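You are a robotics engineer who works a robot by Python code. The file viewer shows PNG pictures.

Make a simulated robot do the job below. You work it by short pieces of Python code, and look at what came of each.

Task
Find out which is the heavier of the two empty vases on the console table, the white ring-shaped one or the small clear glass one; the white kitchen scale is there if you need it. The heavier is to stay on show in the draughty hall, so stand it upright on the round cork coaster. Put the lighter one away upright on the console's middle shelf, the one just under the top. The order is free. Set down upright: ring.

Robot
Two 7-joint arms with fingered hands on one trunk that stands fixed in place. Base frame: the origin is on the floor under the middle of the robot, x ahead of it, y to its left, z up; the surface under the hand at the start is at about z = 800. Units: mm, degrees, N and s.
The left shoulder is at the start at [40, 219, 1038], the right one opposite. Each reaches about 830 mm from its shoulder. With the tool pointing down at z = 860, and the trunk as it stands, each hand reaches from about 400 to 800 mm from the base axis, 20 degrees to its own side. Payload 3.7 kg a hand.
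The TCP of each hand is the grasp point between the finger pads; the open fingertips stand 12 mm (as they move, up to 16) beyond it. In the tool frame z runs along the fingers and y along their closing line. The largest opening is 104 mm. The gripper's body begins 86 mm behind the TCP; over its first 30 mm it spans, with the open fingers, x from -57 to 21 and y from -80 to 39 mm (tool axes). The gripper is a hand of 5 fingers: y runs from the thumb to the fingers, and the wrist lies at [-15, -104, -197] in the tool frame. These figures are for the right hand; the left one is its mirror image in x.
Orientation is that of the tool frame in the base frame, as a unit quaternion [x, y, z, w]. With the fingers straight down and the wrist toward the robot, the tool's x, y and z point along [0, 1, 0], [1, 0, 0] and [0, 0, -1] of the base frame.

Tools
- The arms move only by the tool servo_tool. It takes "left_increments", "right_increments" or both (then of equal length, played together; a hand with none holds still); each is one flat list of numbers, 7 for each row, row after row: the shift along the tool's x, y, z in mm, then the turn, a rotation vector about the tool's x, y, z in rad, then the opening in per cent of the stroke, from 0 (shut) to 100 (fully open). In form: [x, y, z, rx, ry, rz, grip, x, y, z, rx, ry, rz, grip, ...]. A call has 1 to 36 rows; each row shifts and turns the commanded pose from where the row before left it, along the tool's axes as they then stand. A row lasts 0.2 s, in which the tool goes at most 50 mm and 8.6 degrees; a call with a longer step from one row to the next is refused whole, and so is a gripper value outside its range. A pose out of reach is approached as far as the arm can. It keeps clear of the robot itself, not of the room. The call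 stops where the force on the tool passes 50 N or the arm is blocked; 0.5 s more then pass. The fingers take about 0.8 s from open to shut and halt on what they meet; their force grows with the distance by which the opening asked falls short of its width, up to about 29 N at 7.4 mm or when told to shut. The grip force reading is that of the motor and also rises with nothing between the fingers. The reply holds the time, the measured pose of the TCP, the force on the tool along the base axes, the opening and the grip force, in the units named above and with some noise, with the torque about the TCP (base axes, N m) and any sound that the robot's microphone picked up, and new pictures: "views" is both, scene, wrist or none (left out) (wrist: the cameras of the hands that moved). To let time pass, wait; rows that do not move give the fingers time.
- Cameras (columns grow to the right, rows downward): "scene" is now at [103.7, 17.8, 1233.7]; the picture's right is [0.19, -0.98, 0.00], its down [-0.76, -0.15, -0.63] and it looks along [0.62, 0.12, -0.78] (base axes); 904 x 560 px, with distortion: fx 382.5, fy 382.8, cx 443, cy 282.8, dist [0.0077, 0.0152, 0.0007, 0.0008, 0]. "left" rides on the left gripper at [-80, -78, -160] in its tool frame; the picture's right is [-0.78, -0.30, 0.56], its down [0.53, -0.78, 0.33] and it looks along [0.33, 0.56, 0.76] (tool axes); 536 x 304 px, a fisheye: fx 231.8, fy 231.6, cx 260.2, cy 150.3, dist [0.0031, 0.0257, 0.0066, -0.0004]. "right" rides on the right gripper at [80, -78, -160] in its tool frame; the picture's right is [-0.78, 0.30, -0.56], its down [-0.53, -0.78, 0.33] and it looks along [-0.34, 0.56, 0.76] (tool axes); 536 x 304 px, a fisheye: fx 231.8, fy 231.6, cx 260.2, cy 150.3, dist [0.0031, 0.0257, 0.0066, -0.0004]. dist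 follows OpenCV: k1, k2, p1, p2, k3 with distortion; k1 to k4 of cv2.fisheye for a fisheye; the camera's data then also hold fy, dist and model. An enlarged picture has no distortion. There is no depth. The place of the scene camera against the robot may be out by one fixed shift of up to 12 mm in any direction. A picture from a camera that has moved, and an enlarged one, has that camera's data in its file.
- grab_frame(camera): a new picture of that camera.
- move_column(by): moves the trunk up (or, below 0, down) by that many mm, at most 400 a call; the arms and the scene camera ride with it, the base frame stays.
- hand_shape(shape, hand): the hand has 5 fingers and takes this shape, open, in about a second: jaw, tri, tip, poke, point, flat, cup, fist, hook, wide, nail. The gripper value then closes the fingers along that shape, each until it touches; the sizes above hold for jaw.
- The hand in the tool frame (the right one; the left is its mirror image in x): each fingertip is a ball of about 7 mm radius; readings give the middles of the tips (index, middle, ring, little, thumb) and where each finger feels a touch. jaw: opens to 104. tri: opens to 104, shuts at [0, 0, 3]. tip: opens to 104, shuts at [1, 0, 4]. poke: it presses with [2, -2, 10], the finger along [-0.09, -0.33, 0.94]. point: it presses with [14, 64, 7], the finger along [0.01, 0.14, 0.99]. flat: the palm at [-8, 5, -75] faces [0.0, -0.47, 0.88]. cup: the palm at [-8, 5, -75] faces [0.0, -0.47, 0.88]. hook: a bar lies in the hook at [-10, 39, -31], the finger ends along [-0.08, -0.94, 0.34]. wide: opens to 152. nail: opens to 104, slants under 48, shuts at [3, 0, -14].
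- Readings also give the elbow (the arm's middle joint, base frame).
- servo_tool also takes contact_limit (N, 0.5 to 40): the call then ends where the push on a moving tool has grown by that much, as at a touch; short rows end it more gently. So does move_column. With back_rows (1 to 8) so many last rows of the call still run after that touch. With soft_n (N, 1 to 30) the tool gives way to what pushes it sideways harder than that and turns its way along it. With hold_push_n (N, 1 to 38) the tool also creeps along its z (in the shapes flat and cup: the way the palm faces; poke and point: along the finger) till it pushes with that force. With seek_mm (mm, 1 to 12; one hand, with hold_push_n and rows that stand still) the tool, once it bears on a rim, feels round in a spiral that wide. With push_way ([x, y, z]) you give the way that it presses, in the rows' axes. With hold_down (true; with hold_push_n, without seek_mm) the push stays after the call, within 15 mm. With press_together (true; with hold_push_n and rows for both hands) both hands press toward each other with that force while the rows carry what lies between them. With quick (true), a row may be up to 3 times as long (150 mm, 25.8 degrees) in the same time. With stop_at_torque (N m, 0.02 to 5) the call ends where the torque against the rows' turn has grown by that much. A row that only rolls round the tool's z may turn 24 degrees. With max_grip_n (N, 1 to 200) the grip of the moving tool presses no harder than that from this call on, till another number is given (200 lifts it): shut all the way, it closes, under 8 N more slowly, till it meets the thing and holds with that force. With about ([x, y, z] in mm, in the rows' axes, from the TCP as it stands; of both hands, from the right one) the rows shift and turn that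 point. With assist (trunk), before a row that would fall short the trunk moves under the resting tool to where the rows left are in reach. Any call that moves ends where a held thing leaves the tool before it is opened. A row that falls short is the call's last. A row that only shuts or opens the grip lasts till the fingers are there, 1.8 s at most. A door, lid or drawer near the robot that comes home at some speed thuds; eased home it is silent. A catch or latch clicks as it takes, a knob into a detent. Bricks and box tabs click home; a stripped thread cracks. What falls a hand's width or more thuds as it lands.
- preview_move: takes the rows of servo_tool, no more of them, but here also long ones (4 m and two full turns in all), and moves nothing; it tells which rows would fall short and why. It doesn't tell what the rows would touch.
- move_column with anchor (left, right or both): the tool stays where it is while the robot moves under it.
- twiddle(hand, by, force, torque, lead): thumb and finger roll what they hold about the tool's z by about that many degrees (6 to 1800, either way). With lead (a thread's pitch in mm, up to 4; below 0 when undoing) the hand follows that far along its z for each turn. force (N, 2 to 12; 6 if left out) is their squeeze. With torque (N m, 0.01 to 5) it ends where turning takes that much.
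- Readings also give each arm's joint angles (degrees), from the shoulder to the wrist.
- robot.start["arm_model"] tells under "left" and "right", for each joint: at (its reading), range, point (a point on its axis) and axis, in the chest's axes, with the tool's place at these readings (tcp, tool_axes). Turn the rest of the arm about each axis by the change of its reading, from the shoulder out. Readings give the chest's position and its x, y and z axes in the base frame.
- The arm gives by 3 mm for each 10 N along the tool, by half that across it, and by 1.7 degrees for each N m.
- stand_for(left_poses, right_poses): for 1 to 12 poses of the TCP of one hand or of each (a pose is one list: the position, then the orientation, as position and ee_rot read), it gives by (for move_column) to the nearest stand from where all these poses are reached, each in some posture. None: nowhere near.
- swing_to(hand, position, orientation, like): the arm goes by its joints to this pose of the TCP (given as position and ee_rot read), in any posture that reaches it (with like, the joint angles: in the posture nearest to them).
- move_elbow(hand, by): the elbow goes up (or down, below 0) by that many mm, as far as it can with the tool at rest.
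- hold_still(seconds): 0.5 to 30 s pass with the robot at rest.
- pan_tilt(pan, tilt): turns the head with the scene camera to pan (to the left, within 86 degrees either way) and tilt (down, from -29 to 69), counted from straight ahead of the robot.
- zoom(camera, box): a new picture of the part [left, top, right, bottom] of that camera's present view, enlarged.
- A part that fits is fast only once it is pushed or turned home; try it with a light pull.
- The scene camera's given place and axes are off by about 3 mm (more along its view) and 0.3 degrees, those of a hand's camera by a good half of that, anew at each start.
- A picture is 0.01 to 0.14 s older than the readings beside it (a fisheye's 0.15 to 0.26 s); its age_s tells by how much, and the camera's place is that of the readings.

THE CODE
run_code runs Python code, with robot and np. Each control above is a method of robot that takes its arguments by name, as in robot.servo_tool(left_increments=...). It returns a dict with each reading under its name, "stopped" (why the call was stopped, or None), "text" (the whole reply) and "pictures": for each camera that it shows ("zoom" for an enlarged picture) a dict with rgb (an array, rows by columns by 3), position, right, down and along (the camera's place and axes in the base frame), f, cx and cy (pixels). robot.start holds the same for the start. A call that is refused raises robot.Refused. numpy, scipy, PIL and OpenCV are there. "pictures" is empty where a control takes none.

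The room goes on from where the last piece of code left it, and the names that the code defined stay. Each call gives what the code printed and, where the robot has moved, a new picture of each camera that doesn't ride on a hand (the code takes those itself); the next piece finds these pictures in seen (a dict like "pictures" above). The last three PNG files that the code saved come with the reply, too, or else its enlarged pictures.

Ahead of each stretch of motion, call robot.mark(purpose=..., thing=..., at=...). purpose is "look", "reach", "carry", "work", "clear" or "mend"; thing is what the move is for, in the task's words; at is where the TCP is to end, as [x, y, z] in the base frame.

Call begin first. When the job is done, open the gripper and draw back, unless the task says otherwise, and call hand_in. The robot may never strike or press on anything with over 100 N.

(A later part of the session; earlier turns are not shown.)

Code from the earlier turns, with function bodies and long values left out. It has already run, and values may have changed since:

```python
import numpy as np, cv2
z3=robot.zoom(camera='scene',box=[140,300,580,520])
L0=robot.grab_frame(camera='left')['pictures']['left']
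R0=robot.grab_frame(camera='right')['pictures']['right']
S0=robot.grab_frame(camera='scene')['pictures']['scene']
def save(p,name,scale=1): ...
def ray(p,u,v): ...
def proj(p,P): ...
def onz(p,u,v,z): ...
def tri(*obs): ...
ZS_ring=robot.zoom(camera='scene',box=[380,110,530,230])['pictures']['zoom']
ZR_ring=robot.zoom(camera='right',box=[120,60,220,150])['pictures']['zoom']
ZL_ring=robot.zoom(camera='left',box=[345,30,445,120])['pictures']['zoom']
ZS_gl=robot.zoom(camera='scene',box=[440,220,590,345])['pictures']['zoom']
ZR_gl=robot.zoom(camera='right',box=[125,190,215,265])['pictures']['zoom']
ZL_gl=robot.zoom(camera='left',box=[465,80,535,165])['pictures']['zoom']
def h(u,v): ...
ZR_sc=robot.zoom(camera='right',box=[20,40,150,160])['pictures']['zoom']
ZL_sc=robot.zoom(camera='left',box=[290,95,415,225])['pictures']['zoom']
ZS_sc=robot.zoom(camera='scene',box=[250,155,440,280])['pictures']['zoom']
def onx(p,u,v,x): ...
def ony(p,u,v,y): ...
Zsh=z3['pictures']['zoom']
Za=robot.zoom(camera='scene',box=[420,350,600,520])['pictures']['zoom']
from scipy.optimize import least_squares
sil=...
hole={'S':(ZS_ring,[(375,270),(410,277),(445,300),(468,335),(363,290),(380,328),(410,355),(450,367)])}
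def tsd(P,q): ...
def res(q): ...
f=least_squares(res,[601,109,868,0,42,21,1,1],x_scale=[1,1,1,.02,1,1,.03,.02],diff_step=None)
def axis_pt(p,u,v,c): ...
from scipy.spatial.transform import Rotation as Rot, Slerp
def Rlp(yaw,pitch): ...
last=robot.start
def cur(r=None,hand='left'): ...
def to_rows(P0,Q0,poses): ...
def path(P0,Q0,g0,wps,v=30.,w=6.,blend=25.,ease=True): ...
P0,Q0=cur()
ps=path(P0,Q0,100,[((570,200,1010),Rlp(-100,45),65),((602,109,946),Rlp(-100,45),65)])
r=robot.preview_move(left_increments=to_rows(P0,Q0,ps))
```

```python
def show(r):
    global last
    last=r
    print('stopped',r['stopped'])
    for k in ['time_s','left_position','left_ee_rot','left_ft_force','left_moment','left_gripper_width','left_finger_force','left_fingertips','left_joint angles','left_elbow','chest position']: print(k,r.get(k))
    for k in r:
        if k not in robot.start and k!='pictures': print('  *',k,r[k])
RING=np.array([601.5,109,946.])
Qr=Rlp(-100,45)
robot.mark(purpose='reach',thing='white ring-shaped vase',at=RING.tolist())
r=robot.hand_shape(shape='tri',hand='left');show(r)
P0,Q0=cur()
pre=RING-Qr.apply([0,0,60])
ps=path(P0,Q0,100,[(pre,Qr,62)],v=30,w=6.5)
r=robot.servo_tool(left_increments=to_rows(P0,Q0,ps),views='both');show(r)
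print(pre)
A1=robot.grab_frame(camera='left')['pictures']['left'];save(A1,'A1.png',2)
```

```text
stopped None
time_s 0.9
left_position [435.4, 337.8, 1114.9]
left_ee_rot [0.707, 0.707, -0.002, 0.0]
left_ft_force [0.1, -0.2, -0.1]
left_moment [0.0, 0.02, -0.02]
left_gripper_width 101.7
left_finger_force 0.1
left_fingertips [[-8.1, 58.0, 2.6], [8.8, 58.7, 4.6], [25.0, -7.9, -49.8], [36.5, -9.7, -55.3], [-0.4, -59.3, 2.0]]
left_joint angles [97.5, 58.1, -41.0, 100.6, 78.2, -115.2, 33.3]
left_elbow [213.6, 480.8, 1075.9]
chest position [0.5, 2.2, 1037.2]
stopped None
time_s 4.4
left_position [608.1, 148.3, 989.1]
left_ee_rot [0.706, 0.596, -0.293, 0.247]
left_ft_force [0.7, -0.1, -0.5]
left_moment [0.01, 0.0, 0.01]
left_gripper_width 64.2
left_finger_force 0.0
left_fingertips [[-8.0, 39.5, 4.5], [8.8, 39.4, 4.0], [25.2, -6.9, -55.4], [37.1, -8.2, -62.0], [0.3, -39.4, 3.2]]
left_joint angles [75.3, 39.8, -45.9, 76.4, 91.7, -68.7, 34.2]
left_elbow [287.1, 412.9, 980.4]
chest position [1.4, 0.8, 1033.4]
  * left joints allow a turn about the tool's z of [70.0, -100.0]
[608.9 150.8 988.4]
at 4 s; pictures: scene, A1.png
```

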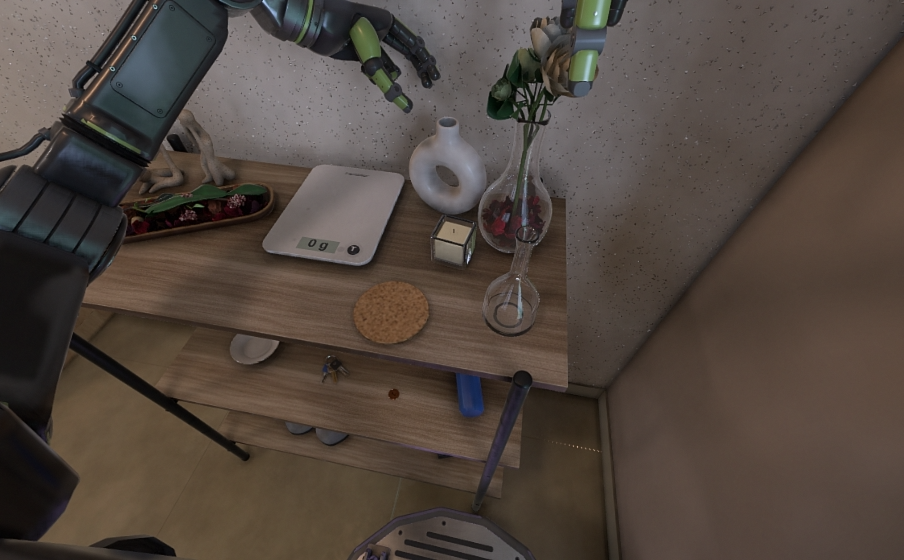

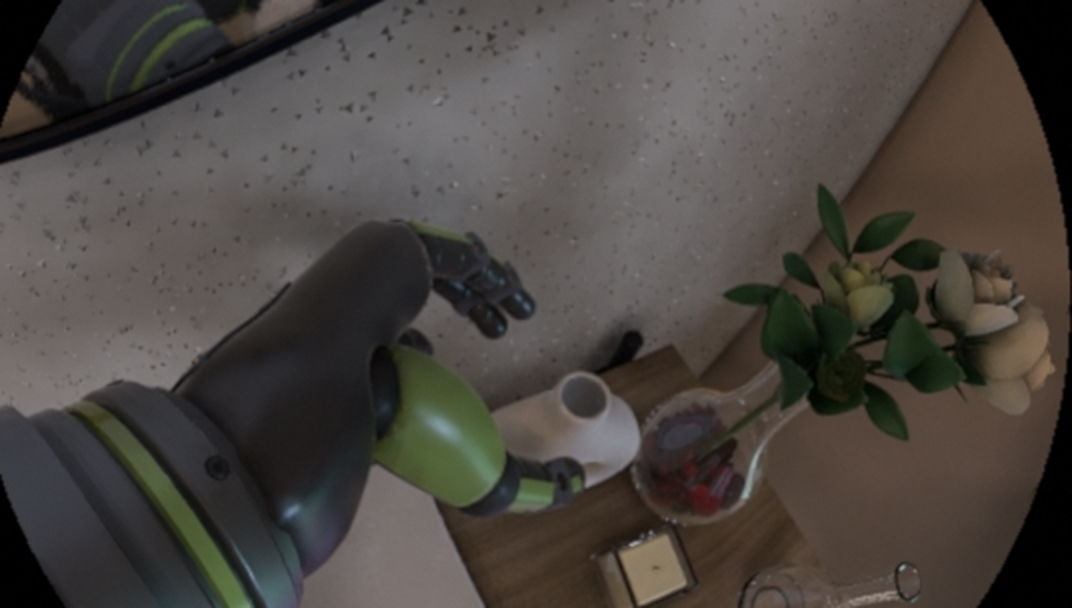

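```python
r=robot.hold_still(seconds=1.5);show(r);print(r['text'])
tare1=np.array(r['left_ft_force'])
A1=robot.grab_frame(camera='left')['pictures']['left']
ZA=robot.zoom(camera='left',box=[235,130,335,245])['pictures']['zoom']
print(proj(ZA,[[601.4,109.2,956.3]]))
print(proj(A1,[[400.7,-11.5,954.8],[497,80,852]])*2)
```

```text
stopped None
time_s 5.9
left_position [608.1, 148.5, 988.8]
left_ee_rot [0.706, 0.596, -0.293, 0.247]
left_ft_force [0.7, -0.8, 0.5]
left_moment [0.01, -0.01, -0.02]
left_gripper_width 64.2
left_finger_force 0.1
left_fingertips [[-8.0, 39.5, 4.5], [8.8, 39.4, 4.0], [25.2, -6.9, -55.4], [37.1, -8.2, -62.0], [0.3, -39.4, 3.2]]
left_joint angles [75.3, 39.8, -45.9, 76.4, 91.7, -68.7, 34.1]
left_elbow [287.1, 412.9, 980.4]
chest position [1.4, 0.8, 1033.4]
  * left_mean force [0.21, -0.24, -0.17]
  * right_mean force [-0.11, -0.2, 0.17]
time_s: 5.9
left_position: [608.1, 148.5, 988.8]
left_ee_rot: [0.706, 0.596, -0.293, 0.247]
left_ft_force: [0.7, -0.8, 0.5]
left_mean force: [0.21, -0.24, -0.17]
left_moment: [0.01, -0.01, -0.02]
left_gripper_width: 64.2
left_finger_force: 0.1
left_shape: tri
left_fingertips: [[-8.0, 39.5, 4.5], [8.8, 39.4, 4.0], [25.2, -6.9, -55.4], [37.1, -8.2, -62.0], [0.3, -39.4, 3.2]]
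left_joint angles: [75.3, 39.8, -45.9, 76.4, 91.7, -68.7, 34.1]
left_elbow: [287.1, 412.9, 980.4]
right_position: [427.0, -18.7, 1117.2]
right_ee_rot: [0.707, 0.707, -0.002, 0.0]
right_ft_force: [0.0, 0.2, -0.1]
right_mean force: [-0.11, -0.2, 0.17]
right_moment: [-0.02, -0.01, 0.01]
right_gripper_width: 103.7
right_finger_force: 0.0
right_shape: jaw
right_fingertips: [[5.8, 58.2, 2.4], [-11.1, 58.6, 4.9], [-27.8, 59.2, -0.1], [-43.4, 57.3, -18.8], [0.1, -59.4, 1.9]]
right_joint angles: [122.7, 19.2, -74.1, 96.1, -92.5, 104.9, -103.9]
right_elbow: [295.3, -305.8, 1204.6]
trunk travel left (down, up): [-271.0, 201.0]
chest position: [1.4, 0.8, 1033.4]
chest axes: [[1.0, 0.0, -0.002], [0.0, 1.0, -0.001], [0.002, 0.001, 1.0]]
head pan, tilt: [11.1, 51.0]
[[303.7 303.5]]
[[914.5 582.2]
 [656.7 569.7]]
at 6 s; pictures: scene, 035_zoom.png
```

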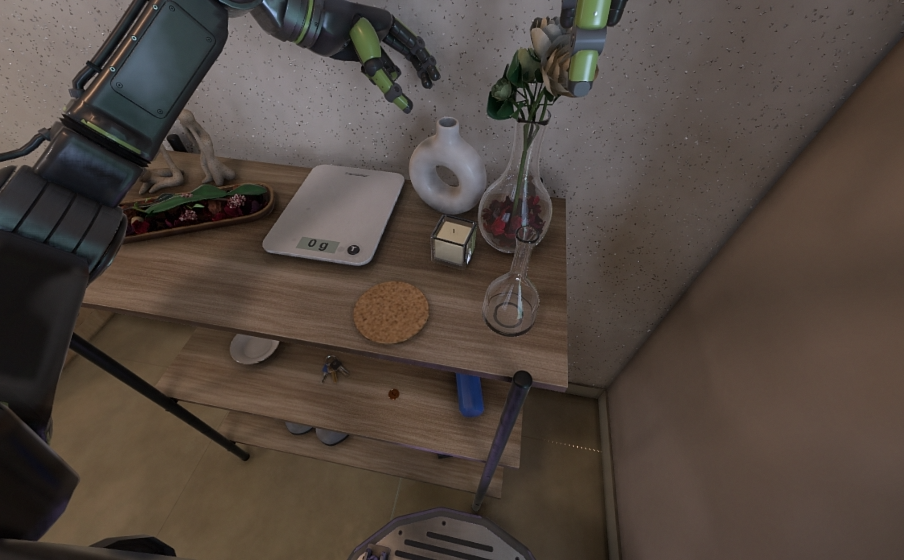

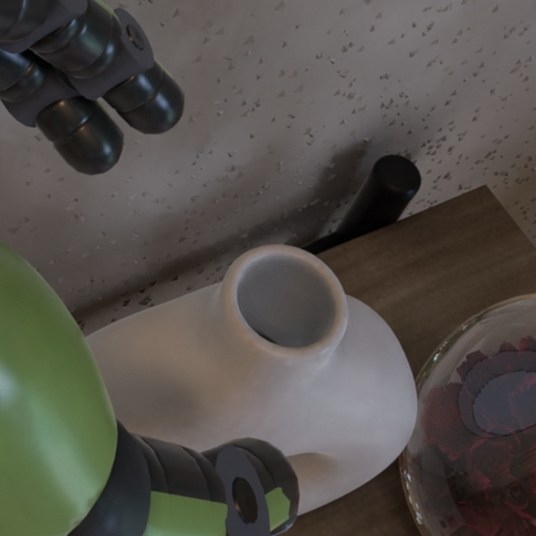

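```python
P,Q=cur()
tips=P+Q.apply(np.array(last['left_fingertips']))
print(tips,proj(ZA,tips),ZA['f'],ZA['position'])
S1=robot.grab_frame(camera='scene')['pictures']['scene']
ZS1=robot.zoom(camera='scene',box=[370,40,500,150])['pictures']['zoom']
print(ZS1['position'],proj(ZS1,tips),proj(ZS1,[[601.4,109.2,956.3]]))
print('all',tri((ZS_ring,418.5,70),(ZR_ring,332,189),(ZL_ring,205,225),(ZA,285,299)))
print('S+A',tri((ZS_ring,418.5,70),(ZA,285,299)))
print('L+A',tri((ZL_ring,205,225),(ZA,285,299)))
print('R+A',tri((ZR_ring,332,189),(ZA,285,299)))
print('corner',tri((ZL_ring,491,117),(ZA,486,184)),tri((S0,565,200),(ZA,486,184)))
print('leg',tri((ZL_ring,379,146),(ZA,397,174)))
R1=robot.grab_frame(camera='right')['pictures']['right']
ZR1=robot.zoom(camera='right',box=[125,20,225,120])['pictures']['zoom']
print(proj(ZR1,tips),proj(ZR1,[[601.4,109.2,956.3]]))
```

```text
[[ 645.6  133.2  991.3]
 [ 647.5  145.2  979.7]
 [ 610.9  205.9 1010.1]
 [ 611.8  219.  1006.3]
 [ 568.9  153.1  986.3]] [[ 150.8   99.6]
 [  91.4  139.4]
 [-136.   319.3]
 [-219.7  355.5]
 [ 244.6  473. ]] 992.9 [ 539.7  217.9 1160.2]
[ 104.6   17.2 1229.5] [[455.3 207.4]
 [414.4 244. ]
 [147.8 165.8]
 [102.  175.4]
 [314.2 356.3]] [[511.2 423. ]]
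all (array([604.1, 109.7, 953.8]), [2.1, 1.0, 1.7, 1.8])
S+A (array([605.8, 109.8, 953.6]), [1.5, 1.5])
L+A (array([607.4, 106.7, 946.8]), [1.0, 1.0])
R+A (array([605.3, 110.5, 951.5]), [0.3, 0.3])
corner (array([667. , -92.2, 796.7]), [0.3, 0.3]) (array([665.6, -88. , 804.1]), [2.0, 2.0])
leg (array([679.4, -38.5, 818.1]), [0.6, 0.6])
[[351.4 207.5]
 [318.3 204.2]
 [116.6  65.7]
 [ 77.8  43.8]
 [184.2 291.1]] [[325.8 366.2]]
at 6 s; pictures: 038_zoom.png, 040_zoom.png
```

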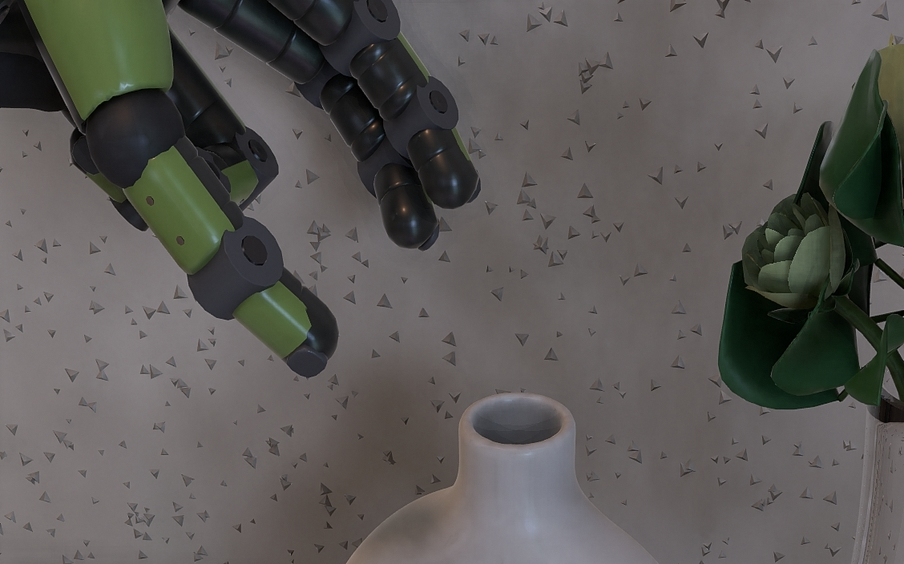

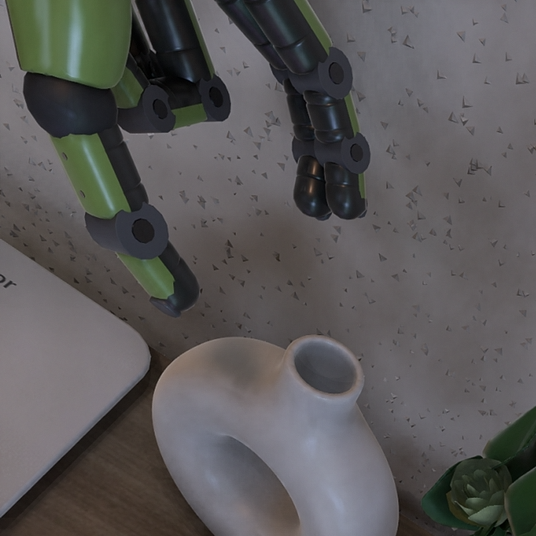

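```python
print(tri((ZS1,521,442),(ZR1,327.5,371),(ZA,282,295)))
print(tri((ZS1,521,442),(ZA,282,295)),tri((ZR1,327.5,371),(ZA,282,295)),tri((ZS1,521,442),(ZR1,327.5,371)))
print(tri((ZS1,451,182),(ZR1,348,201),(ZA,155,104)),tri((ZS1,410,222),(ZR1,315,199),(ZA,93,144)),tri((ZS1,517,419),(ZR1,324,366),(ZA,285,299)))
```

```text
(array([607.8, 108.3, 947.3]), [0.7, 0.9, 0.4])
(array([608.3, 107.9, 947.2]), [0.2, 0.2]) (array([607.7, 108.6, 947.2]), [0.6, 0.6]) (array([606. , 108. , 948.6]), [0.7, 0.7])
(array([641.1, 134.4, 997.8]), [1.8, 0.7, 1.7]) (array([643.5, 146.3, 985.7]), [1.6, 0.8, 1.5]) (array([605. , 110. , 953.6]), [2.3, 1.6, 1.3])
at 6 s; pictures: none, as the robot has not moved
```

```python
ZA2=robot.zoom(camera='left',box=[290,240,400,304])['pictures']['zoom']
ZS2=robot.zoom(camera='scene',box=[530,0,660,110])['pictures']['zoom']
ZR2=robot.zoom(camera='right',box=[205,110,315,290])['pictures']['zoom']
Pr,Qr_=cur(hand='right')
rt=Pr+Qr_.apply(np.array(last['right_fingertips']))
print(proj(ZS2,rt),proj(ZR2,rt))
```

```text
[[305.2 128.5]
 [408.2 152.3]
 [525.  122.2]
 [675.1 -10.2]
 [358.8 456.8]] [[289.6  75.2]
 [320.2 101.5]
 [361.4 119.2]
 [425.6 129.4]
 [183.8 422.1]]
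at 6 s; pictures: 041_zoom.png, 042_zoom.png, 043_zoom.png
```

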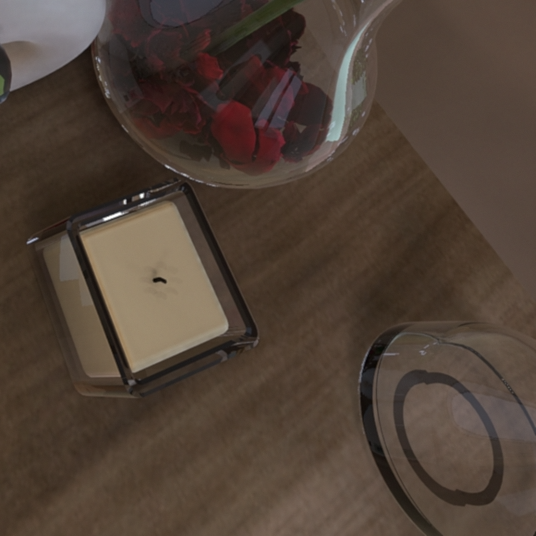

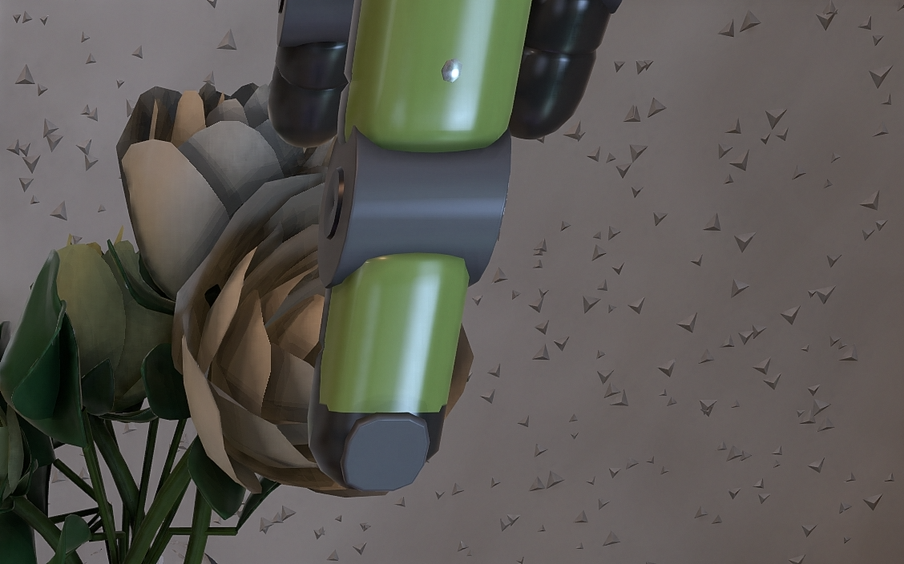

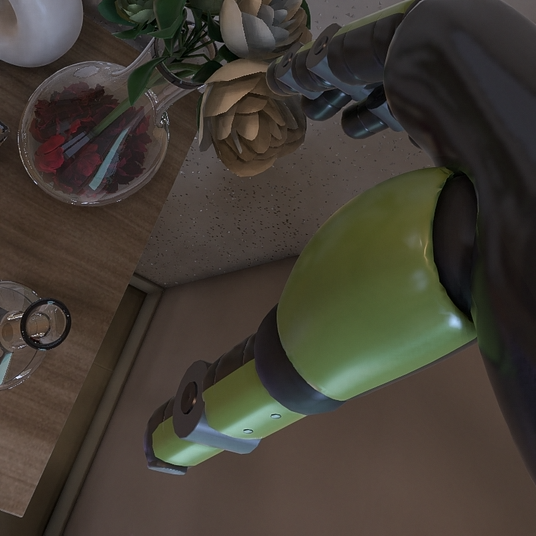

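```python
def corr(p,c):
    M=np.array([p['right'],p['down'],p['along']],float).T
    M2=M@Rot.from_rotvec(c[3:]).as_matrix()
    q=dict(p);q['position']=np.array(p['position'])+M@c[:3];q['right'],q['down'],q['along']=M2.T
    return q
feat={
'ring':[('S',ZS_ring,418.5,70),('R',ZR_ring,332,189),('L',ZL_ring,205,225),('L',ZA,285,299),('S',ZS1,517,419),('R',ZR1,324,366)],
'wick':[('S',ZS_gl,177,66),('L',ZL_ring,429,451),('L',ZA2,154,280)],
'waxA':[('S',ZS_gl,140,16),('L',ZL_ring,353,440),('L',ZA2,80,233)],
'waxB':[('S',ZS_gl,257,44),('L',ZL_ring,455,401),('L',ZA2,173,201)],
'cornerBR':[('L',ZL_ring,491,117),('L',ZA,486,184),('S',S0,565.3,200)],
'cornerFR':[('S',Za,642,127),('R',ZR2,22,516)],
'leg':[('L',ZL_ring,379,146),('L',ZA,397,174)],
'glass':[('S',ZS_gl,506,78),('R',ZR_gl,366,225),('L',ZL_gl,523,218.5),('L',A1,*h(907,581)),('R',ZR2,45.5,323.5)],
'glassb':[('S',ZS_gl,421,436),('R',ZR_gl,260,249),('L',ZA2,448,438)],
}
for n,a,b,c in [('dispTL',(264,376),(224,328),(232,382)),('dispTR',(433,400),(311,373),(338,329)),('dispBR',(408,452),(287,395),(365,369)),('dispBL',(234,427),(194,349),(256,422)),('spot',(290,251),(272,266),(150,304))]:
    feat[n]=[('S',ZS_sc,*a),('R',ZR_sc,*b),('L',ZL_sc,*c)]
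lz=Q.apply([0,0,1]);rz=Qr_.apply([0,0,1])
known=[(tips[0],lz,[('S',ZS1,451,182),('R',ZR1,347,201),('L',ZA,155,104)]),(tips[1],lz,[('S',ZS1,410,222),('R',ZR1,314,199),('L',ZA,93,144)]),
(rt[0],rz,[('S',ZS2,310,110)]),(rt[2],rz,[('S',ZS2,545,100),('R',ZR2,360,121)]),(rt[1],rz,[('R',ZR2,318,105)]),(rt[4],rz,[('S',ZS2,372,425)])]
def BA(feat,known):
    names=list(feat)
    x0=np.r_[np.zeros(19),np.concatenate([tri(*[o[1:] for o in feat[n]])[0] for n in names])]
    def rs(x):
        C={'S':x[0:6],'L':x[6:12],'R':x[12:18]};out=[]
        out+=list(x[0:3]/6)+list(x[3:6]/.004)+list(x[6:9]/1.3)+list(x[9:12]/.0025)+list(x[12:15]/1.3)+list(x[15:18]/.0025)+[x[18]/2.5]
        def e(P,o,sg):
            oo,r=ray(corr(o[1],C[o[0]]),o[2],o[3]);d=P-oo;return list(np.cross(d,r)/sg)
        for i,n in enumerate(names):
            for o in feat[n]: out+=e(x[19+3*i:22+3*i],o,.8)
        for P,z,obs in known:
            for o in obs: out+=e(P+x[18]*z,o,1.0)
        return np.array(out)
    f=least_squares(rs,x0,x_scale=np.r_[np.tile([1,1,1,.002,.002,.002],3),np.ones(len(x0)-18)])
    x=f.x;sd=np.sqrt(np.diag(np.linalg.inv(f.jac.T@f.jac)))
    print('chi',f.cost*2,len(f.fun),'tipoff',x[18])
    CC={'S':x[0:6],'L':x[6:12],'R':x[12:18]}
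    for k in CC: print(k,CC[k][:3],np.degrees(CC[k][3:]).round(2).tolist())
    PT={n:x[19+3*i:22+3*i] for i,n in enumerate(names)}
    for i,n in enumerate(names): print(n,PT[n],sd[19+3*i:22+3*i])
    return CC,PT
CC,PT=BA(feat,known)
```

```text
chi 33.67411554184261 187 tipoff 0.4630228792094606
S [-0.7 -0.6  5.3] [-0.33, 0.14, 0.05]
L [ 0.2 -0.5  0.6] [-0.04, -0.07, -0.02]
R [ 0.6 -0.4  2.7] [-0.07, 0.1, -0.12]
ring [606.8 108.2 949.1] [1.  0.6 1.1]
wick [499.2  77.9 844.7] [0.9 0.8 1.5]
waxA [522.8  93.8 842.5] [0.9 0.7 1.5]
waxB [515.1  54.6 843.4] [0.9 0.8 1.5]
cornerBR [666.9 -90.1 798.8] [1.3 1.3 1.9]
cornerFR [317.6 -90.3 798.8] [1.1 1.2 3. ]
leg [679.1 -36.8 819.6] [2.4 3.  4.2]
glass [403.6 -12.9 949.1] [0.7 0.6 1.2]
glassb [402.2 -12.7 802.7] [0.9 0.8 1.7]
dispTL [475.3 304.8 817.4] [1.1 1.1 2.2]
dispTR [474.7 244.9 818.6] [1.1 0.9 2.1]
dispBR [452.  245.1 816.8] [1.  0.9 2.1]
dispBL [451.9 304.9 816.7] [1.1 1.1 2.2]
spot [537.6 322.5 816.5] [1.4 1.2 2.3]
at 6 s; pictures: none, as the robot has not moved
```

```python
def go(wps,g0=None,v=30,w=6.5,blend=25,views='none',ease=True,extra=0,**kw):
    global G
    P0,Q0=cur()
    ps=path(P0,Q0,G if g0 is None else g0,wps,v=v,w=w,blend=blend,ease=ease)
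    ps+= [ps[-1]]*extra
    assert len(ps)<=36,len(ps)
    r=robot.servo_tool(left_increments=to_rows(P0,Q0,ps),views=views,**kw)
    G=wps[-1][2];show(r);print('rows',len(ps),'target',np.array(wps[-1][0]),'err',cur()[0]-np.array(wps[-1][0]),'deg',np.degrees((wps[-1][1].inv()*cur()[1]).magnitude()).round(2))
    return r
G=62
C=np.array([606.8,108.2,938.5]);TG=C-Qr.apply([0,0,3.0])
robot.mark(purpose='reach',thing='white ring-shaped vase',at=TG.tolist())
r=go([(TG,Qr,55)],v=18)
ZA3=robot.zoom(camera='left',box=[215,115,315,230])['pictures']['zoom']
ZS3=robot.zoom(camera='scene',box=[390,70,510,170])['pictures']['zoom']
ZR3=robot.zoom(camera='right',box=[125,30,225,130])['pictures']['zoom']
```

```text
stopped None
time_s 7.1
left_position [607.2, 111.0, 941.2]
left_ee_rot [0.708, 0.592, -0.296, 0.245]
left_ft_force [0.4, -0.6, 0.0]
left_moment [-0.01, -0.02, 0.0]
left_gripper_width 57.3
left_finger_force 0.0
left_fingertips [[-8.8, 35.6, 4.1], [8.7, 35.8, 4.5], [25.2, -6.9, -55.4], [35.7, -7.9, -61.5], [-0.1, -36.7, 3.0]]
left_joint angles [69.8, 37.5, -47.7, 79.8, 87.7, -62.8, 36.1]
left_elbow [289.6, 402.5, 953.9]
chest position [1.5, 0.6, 1033.4]
  * left joints allow a turn about the tool's z of [80.0, -100.0]
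rows 5 target [607.2 110.3 940.6] err [0.  0.7 0.6] deg 0.41
at 7 s; pictures: scene, 045_zoom.png, 046_zoom.png, 047_zoom.png
```

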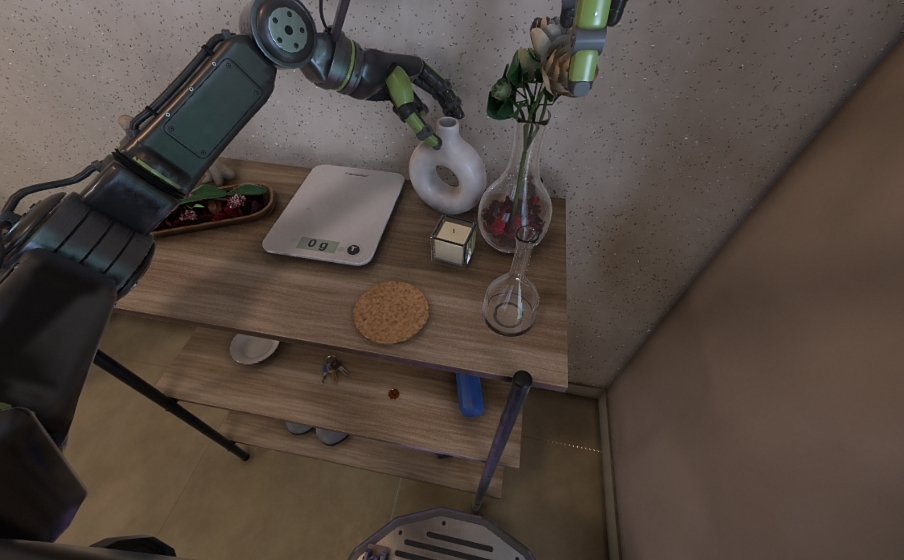

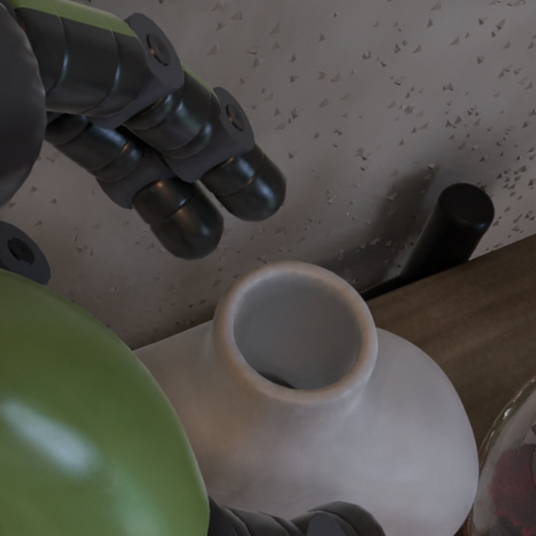

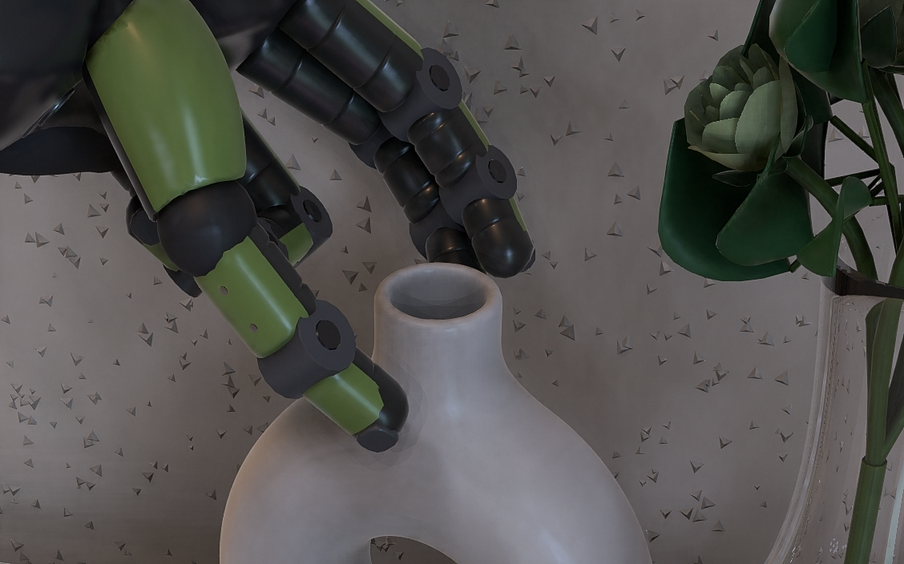

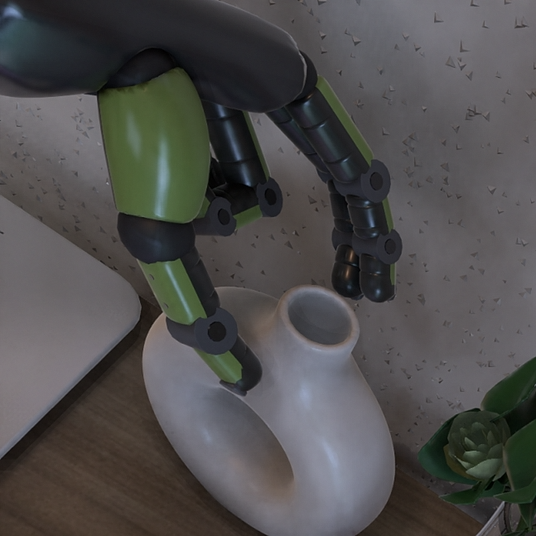

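```python
def cS(p): return corr(p,CC['S'])
def cL(p): return corr(p,CC['L'])
def cR(p): return corr(p,CC['R'])
print('rim',tri((cL(ZA3),296,331),(cS(ZS3),438,293),(cR(ZR3),319,317)))
print('index',tri((cL(ZA3),256,189),(cS(ZS3),505,249),(cR(ZR3),378,286)))
P,Q=cur();print(P+Q.apply(np.array(last['left_fingertips'])))
```

```text
rim (array([605.6, 107.8, 949.8]), [0.5, 0.4, 0.7])
index (array([640. ,  97.6, 945.1]), [1.1, 1.5, 2.3])
[[640.6  95.7 944.4]
 [642.9 107.5 931.7]
 [610.7 168.4 962.4]
 [611.8 180.1 959.2]
 [570.7 115.4 939.3]]
at 7 s; pictures: none, as the robot has not moved
```

```python
r=robot.servo_tool(left_increments=[0,0,0,0,0,0,36, 0,0,0,0,0,0,0],max_grip_n=18);G=0;show(r)
ZA4=robot.zoom(camera='left',box=[215,115,315,230])['pictures']['zoom']
ZS4=robot.zoom(camera='scene',box=[380,80,520,225])['pictures']['zoom']
```

```text
stopped None
time_s 9.0
left_position [607.5, 111.0, 941.3]
left_ee_rot [0.708, 0.592, -0.295, 0.246]
left_ft_force [-0.4, -0.2, -1.0]
left_moment [0.0, -0.03, 0.01]
left_gripper_width 28.6
left_finger_force 12.8
left_fingertips [[-7.6, 21.1, 3.5], [9.2, 19.5, 2.1], [25.7, -6.3, -56.4], [36.0, -7.8, -63.7], [0.9, -20.1, 2.6]]
left_joint angles [69.8, 37.5, -47.7, 79.8, 87.7, -62.8, 36.1]
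left_elbow [289.2, 398.4, 957.2]
chest position [1.5, 0.7, 1033.4]
  * left_mean force [0.21, -0.05, -0.18]
  * left_touch [[-6.9, 16.3, 2.4], [8.2, 16.6, 7.3], None, None, [-0.9, -14.6, 2.8]]
  * right_mean force [0.01, 0.12, -0.01]
  * left joints allow a turn about the tool's z of [80.0, -100.0]
at 9 s; pictures: scene, 050_zoom.png, 051_zoom.png
```

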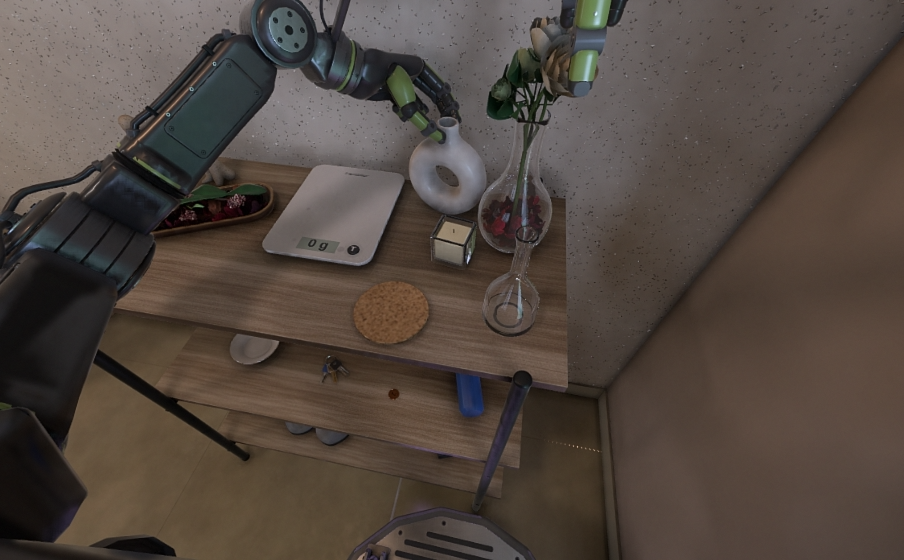

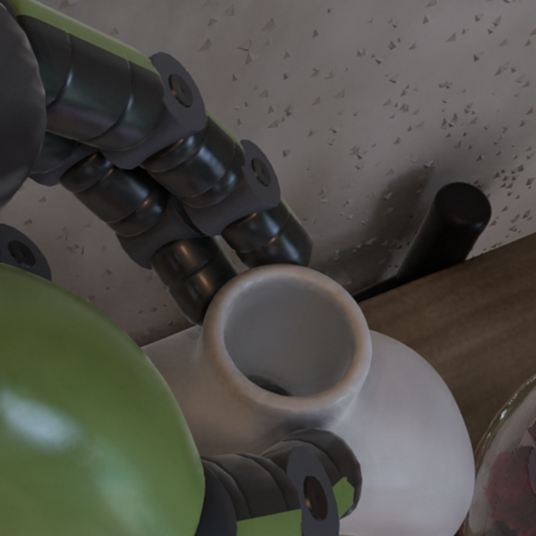

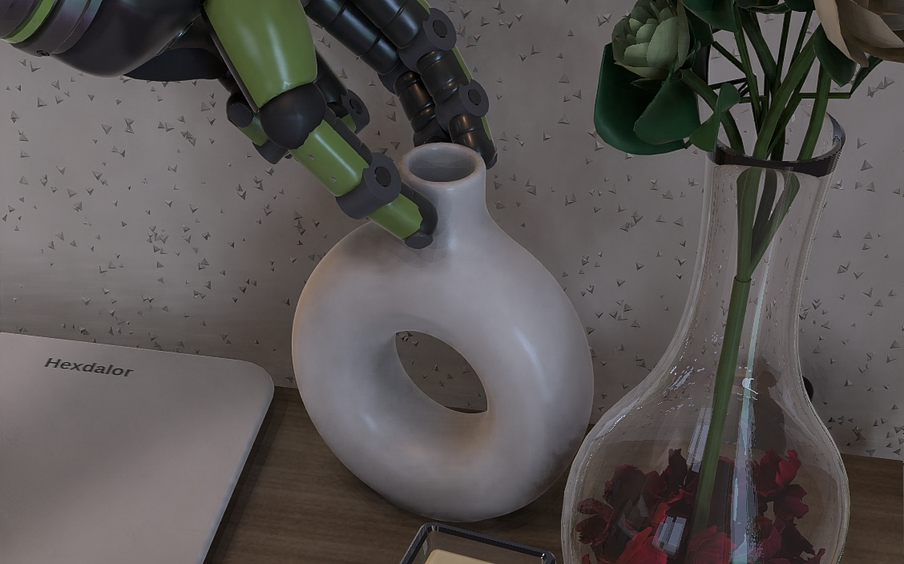

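```python
P,Q=cur();Pg_ring=P.copy();Qg_ring=Q
SC=np.array([592,278,P[2]+18.5])
robot.mark(purpose='carry',thing='white ring-shaped vase',at=SC.tolist())
Qs=Rot.from_euler('z',8,degrees=True)*Q
r=go([(P+[0,2,44],Q,0),(SC+[0,-20,26],Qs,0),(SC+[0,0,14],Qs,0)],v=20,blend=14)
r=robot.hold_still(seconds=1.5);show(r)
ZA5=robot.zoom(camera='left',box=[215,115,315,230])['pictures']['zoom']
ZS5=robot.zoom(camera='scene',box=[250,70,450,280])['pictures']['zoom']
ZR5=robot.zoom(camera='right',box=[20,0,160,160])['pictures']['zoom']
```

```text
stopped None
time_s 12.1
left_position [591.7, 280.9, 977.3]
left_ee_rot [0.666, 0.642, -0.274, 0.264]
left_ft_force [-0.5, -0.5, -2.9]
left_moment [0.01, -0.03, 0.03]
left_gripper_width 23.1
left_finger_force 18.3
left_fingertips [[-8.9, 16.6, 3.0], [8.8, 19.7, 4.6], [24.9, -4.7, -65.9], [36.9, -4.9, -71.0], [-0.5, -16.5, 1.6]]
left_joint angles [69.1, 53.9, -39.9, 76.8, 97.0, -70.0, 27.8]
left_elbow [227.5, 468.0, 978.6]
chest position [2.3, 1.7, 1032.9]
  * left_touch [[-6.2, 12.2, 0.7], [7.3, 15.5, 4.1], None, None, [-0.9, -11.8, 2.4]]
  * left joints allow a turn about the tool's z of [70.0, -100.0]
rows 13 target [592.  278.  973.8] err [-0.3  2.9  3.5] deg 0.49
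stopped None
time_s 13.6
left_position [592.1, 280.6, 977.3]
left_ee_rot [0.666, 0.642, -0.275, 0.263]
left_ft_force [-0.7, -0.1, -2.3]
left_moment [0.05, 0.03, 0.03]
left_gripper_width 23.5
left_finger_force 17.8
left_fingertips [[-8.1, 15.4, 2.7], [9.9, 20.4, 4.0], [24.9, -4.7, -65.9], [36.9, -4.9, -71.0], [1.6, -16.8, 2.3]]
left_joint angles [69.2, 53.8, -39.9, 76.7, 97.0, -70.0, 27.7]
left_elbow [230.4, 467.8, 977.0]
chest position [2.3, 1.7, 1032.9]
  * left_mean force [-0.05, -0.1, -2.33]
  * left_touch [[-6.1, 12.7, 0.8], [7.7, 16.1, 4.8], None, None, [1.2, -12.6, 2.2]]
  * right_mean force [-0.1, 0.05, -0.23]
at 14 s; pictures: scene, 055_zoom.png, 056_zoom.png, 057_zoom.png
```

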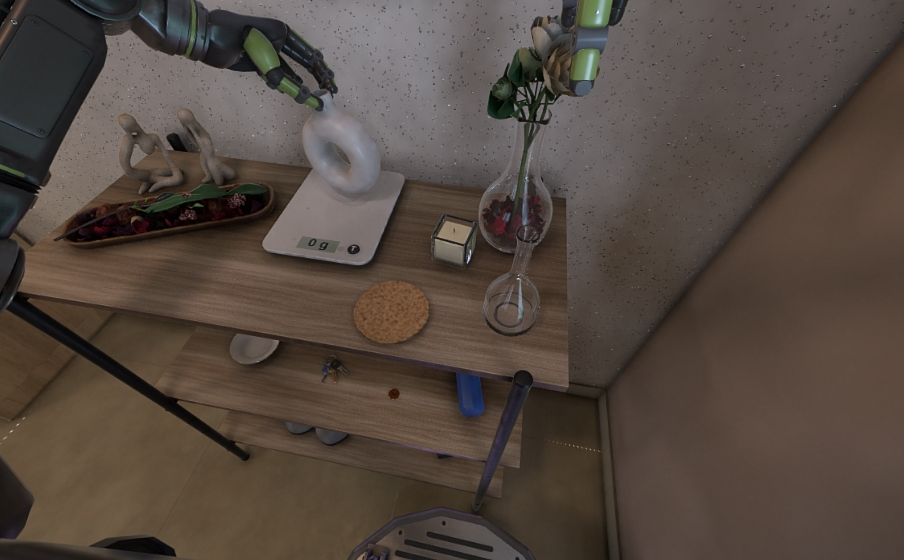

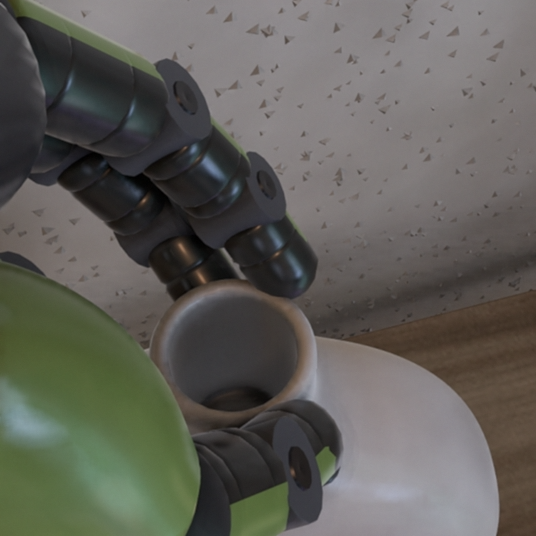

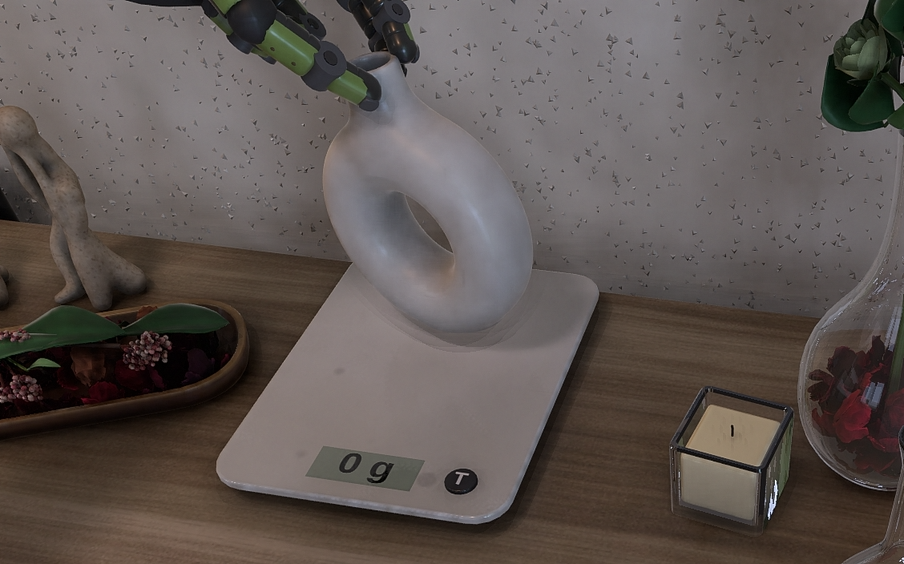

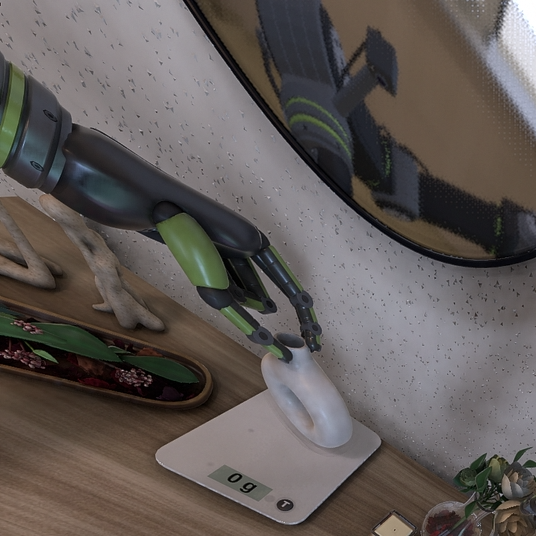

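```python
ZS6=robot.zoom(camera='scene',box=[280,80,410,210])['pictures']['zoom']
ZR6=robot.zoom(camera='right',box=[70,60,130,125])['pictures']['zoom']
ZL6=robot.zoom(camera='left',box=[200,130,340,290])['pictures']['zoom']
```

```text
at 14 s; pictures: 059_zoom.png, 060_zoom.png, 061_zoom.png
```

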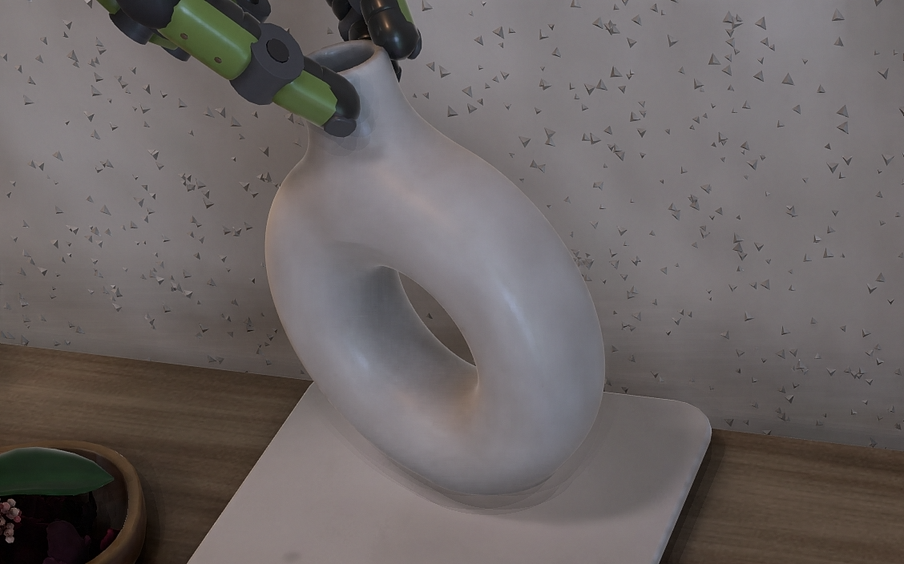

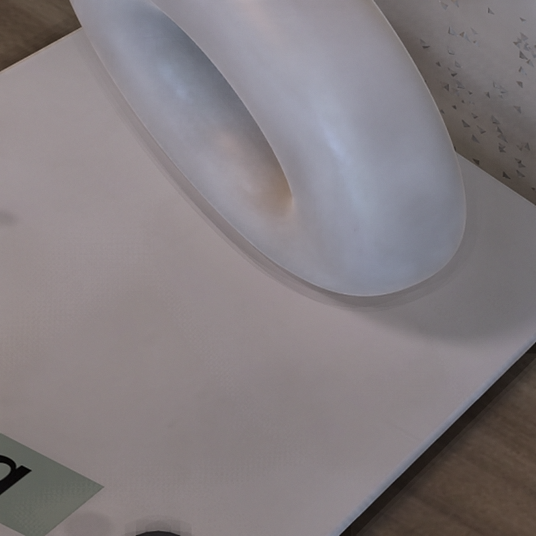

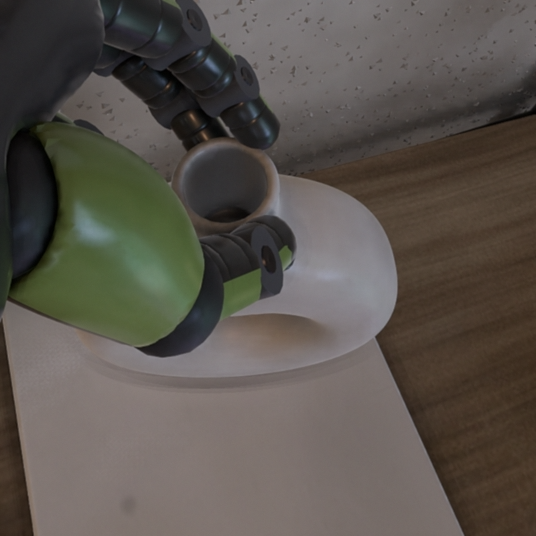

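```python
def tsd2(P,C,Rm,sh):
    R,r,k,e=sh
    D=(P-C)@Rm
    return np.hypot(np.hypot(D[:,1],D[:,2]/e)-R,D[:,0]/k)-r
def silres(obs,C,Rm,sh):
    out=[]
    for p,pts in obs:
        for uv in pts:
            o,r=ray(p,*uv);t0=(C-o)@r;ts=t0+np.arange(-90,90,0.4)
            out.append(tsd2(o+ts[:,None]*r,C,Rm,sh).min())
    return out
obs0=[(cS(ZS_ring),sil['S'][1]+hole['S'][1]),(cR(ZR_ring),sil['R'][1]),(cL(ZL_ring),sil['L'][1])]
f0=least_squares(lambda q:silres(obs0,q[:3],Rot.from_euler('z',q[3]).as_matrix(),q[4:]),[606,108,860,-.24,43,20,1.2,1.03],x_scale=[1,1,1,.02,1,1,.03,.02])
print(f0.x.round(3).tolist(),f0.fun.std())
SH=f0.x[4:];HR=949.3-f0.x[2];HB=f0.x[2]-799
print('rim above centre',HR,'base below centre',HB)
def fitring(obs,rims,C0,yaw0):
    def rs(q):
        Rm=Rot.from_euler('xyz',q[3:]).as_matrix()
        out=silres(obs,q[:3],Rm,SH)
        for p,uv in rims:
            o,r=ray(p,*uv);out+=list(2*np.cross(q[:3]+Rm[:,2]*HR-o,r))
        return out
    f=least_squares(rs,np.r_[C0,0,0,np.radians(yaw0)],x_scale=[1,1,1,.02,.02,.02])
    R_=Rot.from_euler('xyz',f.x[3:]);up=R_.apply([0,0,1])
    print('centre',f.x[:3],'euler',np.degrees(f.x[3:]),'up',up.round(3).tolist(),'tilt',np.degrees(np.arccos(up[2])).round(1),'rim',f.x[:3]+up*HR,'base',f.x[:3]-up*HB,'rms',f.fun.std().round(2))
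    return f.x[:3],R_
obs1=[(cS(ZS6),[(265,245),(270,205),(285,177),(460,144),(510,180),(560,243),(592,305),(605,370),(596,420),(565,463),(520,489),(480,495),(430,483),(370,445),(320,390),(285,335),(270,290),(398,271),(430,293),(460,330),(404,291),(425,325),(455,355)]),
(cR(ZR6),[(78,20),(105,70),(150,135),(200,195),(260,250),(320,287),(365,296),(410,287),(450,261),(466,220),(457,160),(430,90),(395,30)]),
(cL(ZL6),[(300,178),(340,191),(375,218),(394,255),(397,295),(378,333),(340,355),(280,371),(210,378),(150,375),(105,361)])]
Cr,Rr=fitring(obs1,[(cL(ZA5),(233,354)),(cS(ZS6),(343,60))],[590,260,895],-25)
P,Q=cur();print(P+Q.apply(np.array(last['left_fingertips'])))
```

```text
[607.596, 107.691, 859.083, -0.246, 43.625, 19.98, 1.228, 1.035] 0.4692042062655935
rim above centre 90.21657873918753 base below centre 60.08342126081243
centre [589.4 270.  888.2] euler [ -9.1  -0.9 -16. ] up [0.029, 0.157, 0.987] tilt 9.2 rim [592.  284.1 977.3] base [587.7 260.6 828.9] rms 0.75
[[ 607.2  272.4  981. ]
 [ 612.6  284.   967.4]
 [ 589.9  344.8 1006.6]
 [ 590.2  356.9 1001.8]
 [ 575.3  280.8  974.6]]
at 14 s; pictures: none, as the robot has not moved
```

```python
up=Rr.apply([0,0,1]);ax=np.cross(up,[0,0,1]);ax=ax/np.linalg.norm(ax)*np.arccos(up[2])
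P,Q=cur()
ps=[(P+[0,-1*f,-4*f],Rot.from_rotvec(ax*f)*Q,0) for f in (.25,.55,.85,1)]
Pn,Qn,_=ps[-1]
ps+=[(Pn+[0,0,-1.5*i],Qn,0) for i in range(1,9)]
robot.mark(purpose='carry',thing='white ring-shaped vase',at=(Pn+[0,0,-6]).tolist())
r=robot.servo_tool(left_increments=to_rows(P,Q,ps),contact_limit=2.5);show(r)
ZS7=robot.zoom(camera='scene',box=[250,80,430,270])['pictures']['zoom']
ZR7=robot.zoom(camera='right',box=[50,35,130,135])['pictures']['zoom']
ZL7=robot.zoom(camera='left',box=[200,130,340,290])['pictures']['zoom']
```

```text
stopped stopped in row 10 (left hand): the force on the tool changed by as much as was asked; the commanded pose now lies on the row's line, as far along as the tool got
time_s 16.2
left_position [593.0, 278.2, 966.5]
left_ee_rot [0.69, 0.656, -0.212, 0.22]
left_ft_force [1.4, 0.3, -0.6]
left_moment [-0.01, -0.01, -0.02]
left_gripper_width 23.3
left_finger_force 17.9
left_fingertips [[-9.0, 15.5, 3.9], [8.3, 20.0, 3.9], [24.9, -4.7, -65.9], [36.9, -4.9, -71.0], [0.2, -17.2, 2.0]]
left_joint angles [71.3, 53.6, -42.9, 80.1, 89.6, -70.9, 28.2]
left_elbow [234.1, 464.3, 983.4]
chest position [2.1, 1.5, 1032.9]
  * left_touch [[-6.1, 12.1, 1.2], [8.1, 16.2, 3.5], None, None, [0.7, -12.2, 2.5]]
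  * left joints allow a turn about the tool's z of [70.0, -110.0]
  * stopped in row 10 (left hand) the force on the tool changed by as much as was asked; the commanded pose now lies on the row's line, as far along as the tool got
at 16 s; pictures: scene, 063_zoom.png, 064_zoom.png, 065_zoom.png
```

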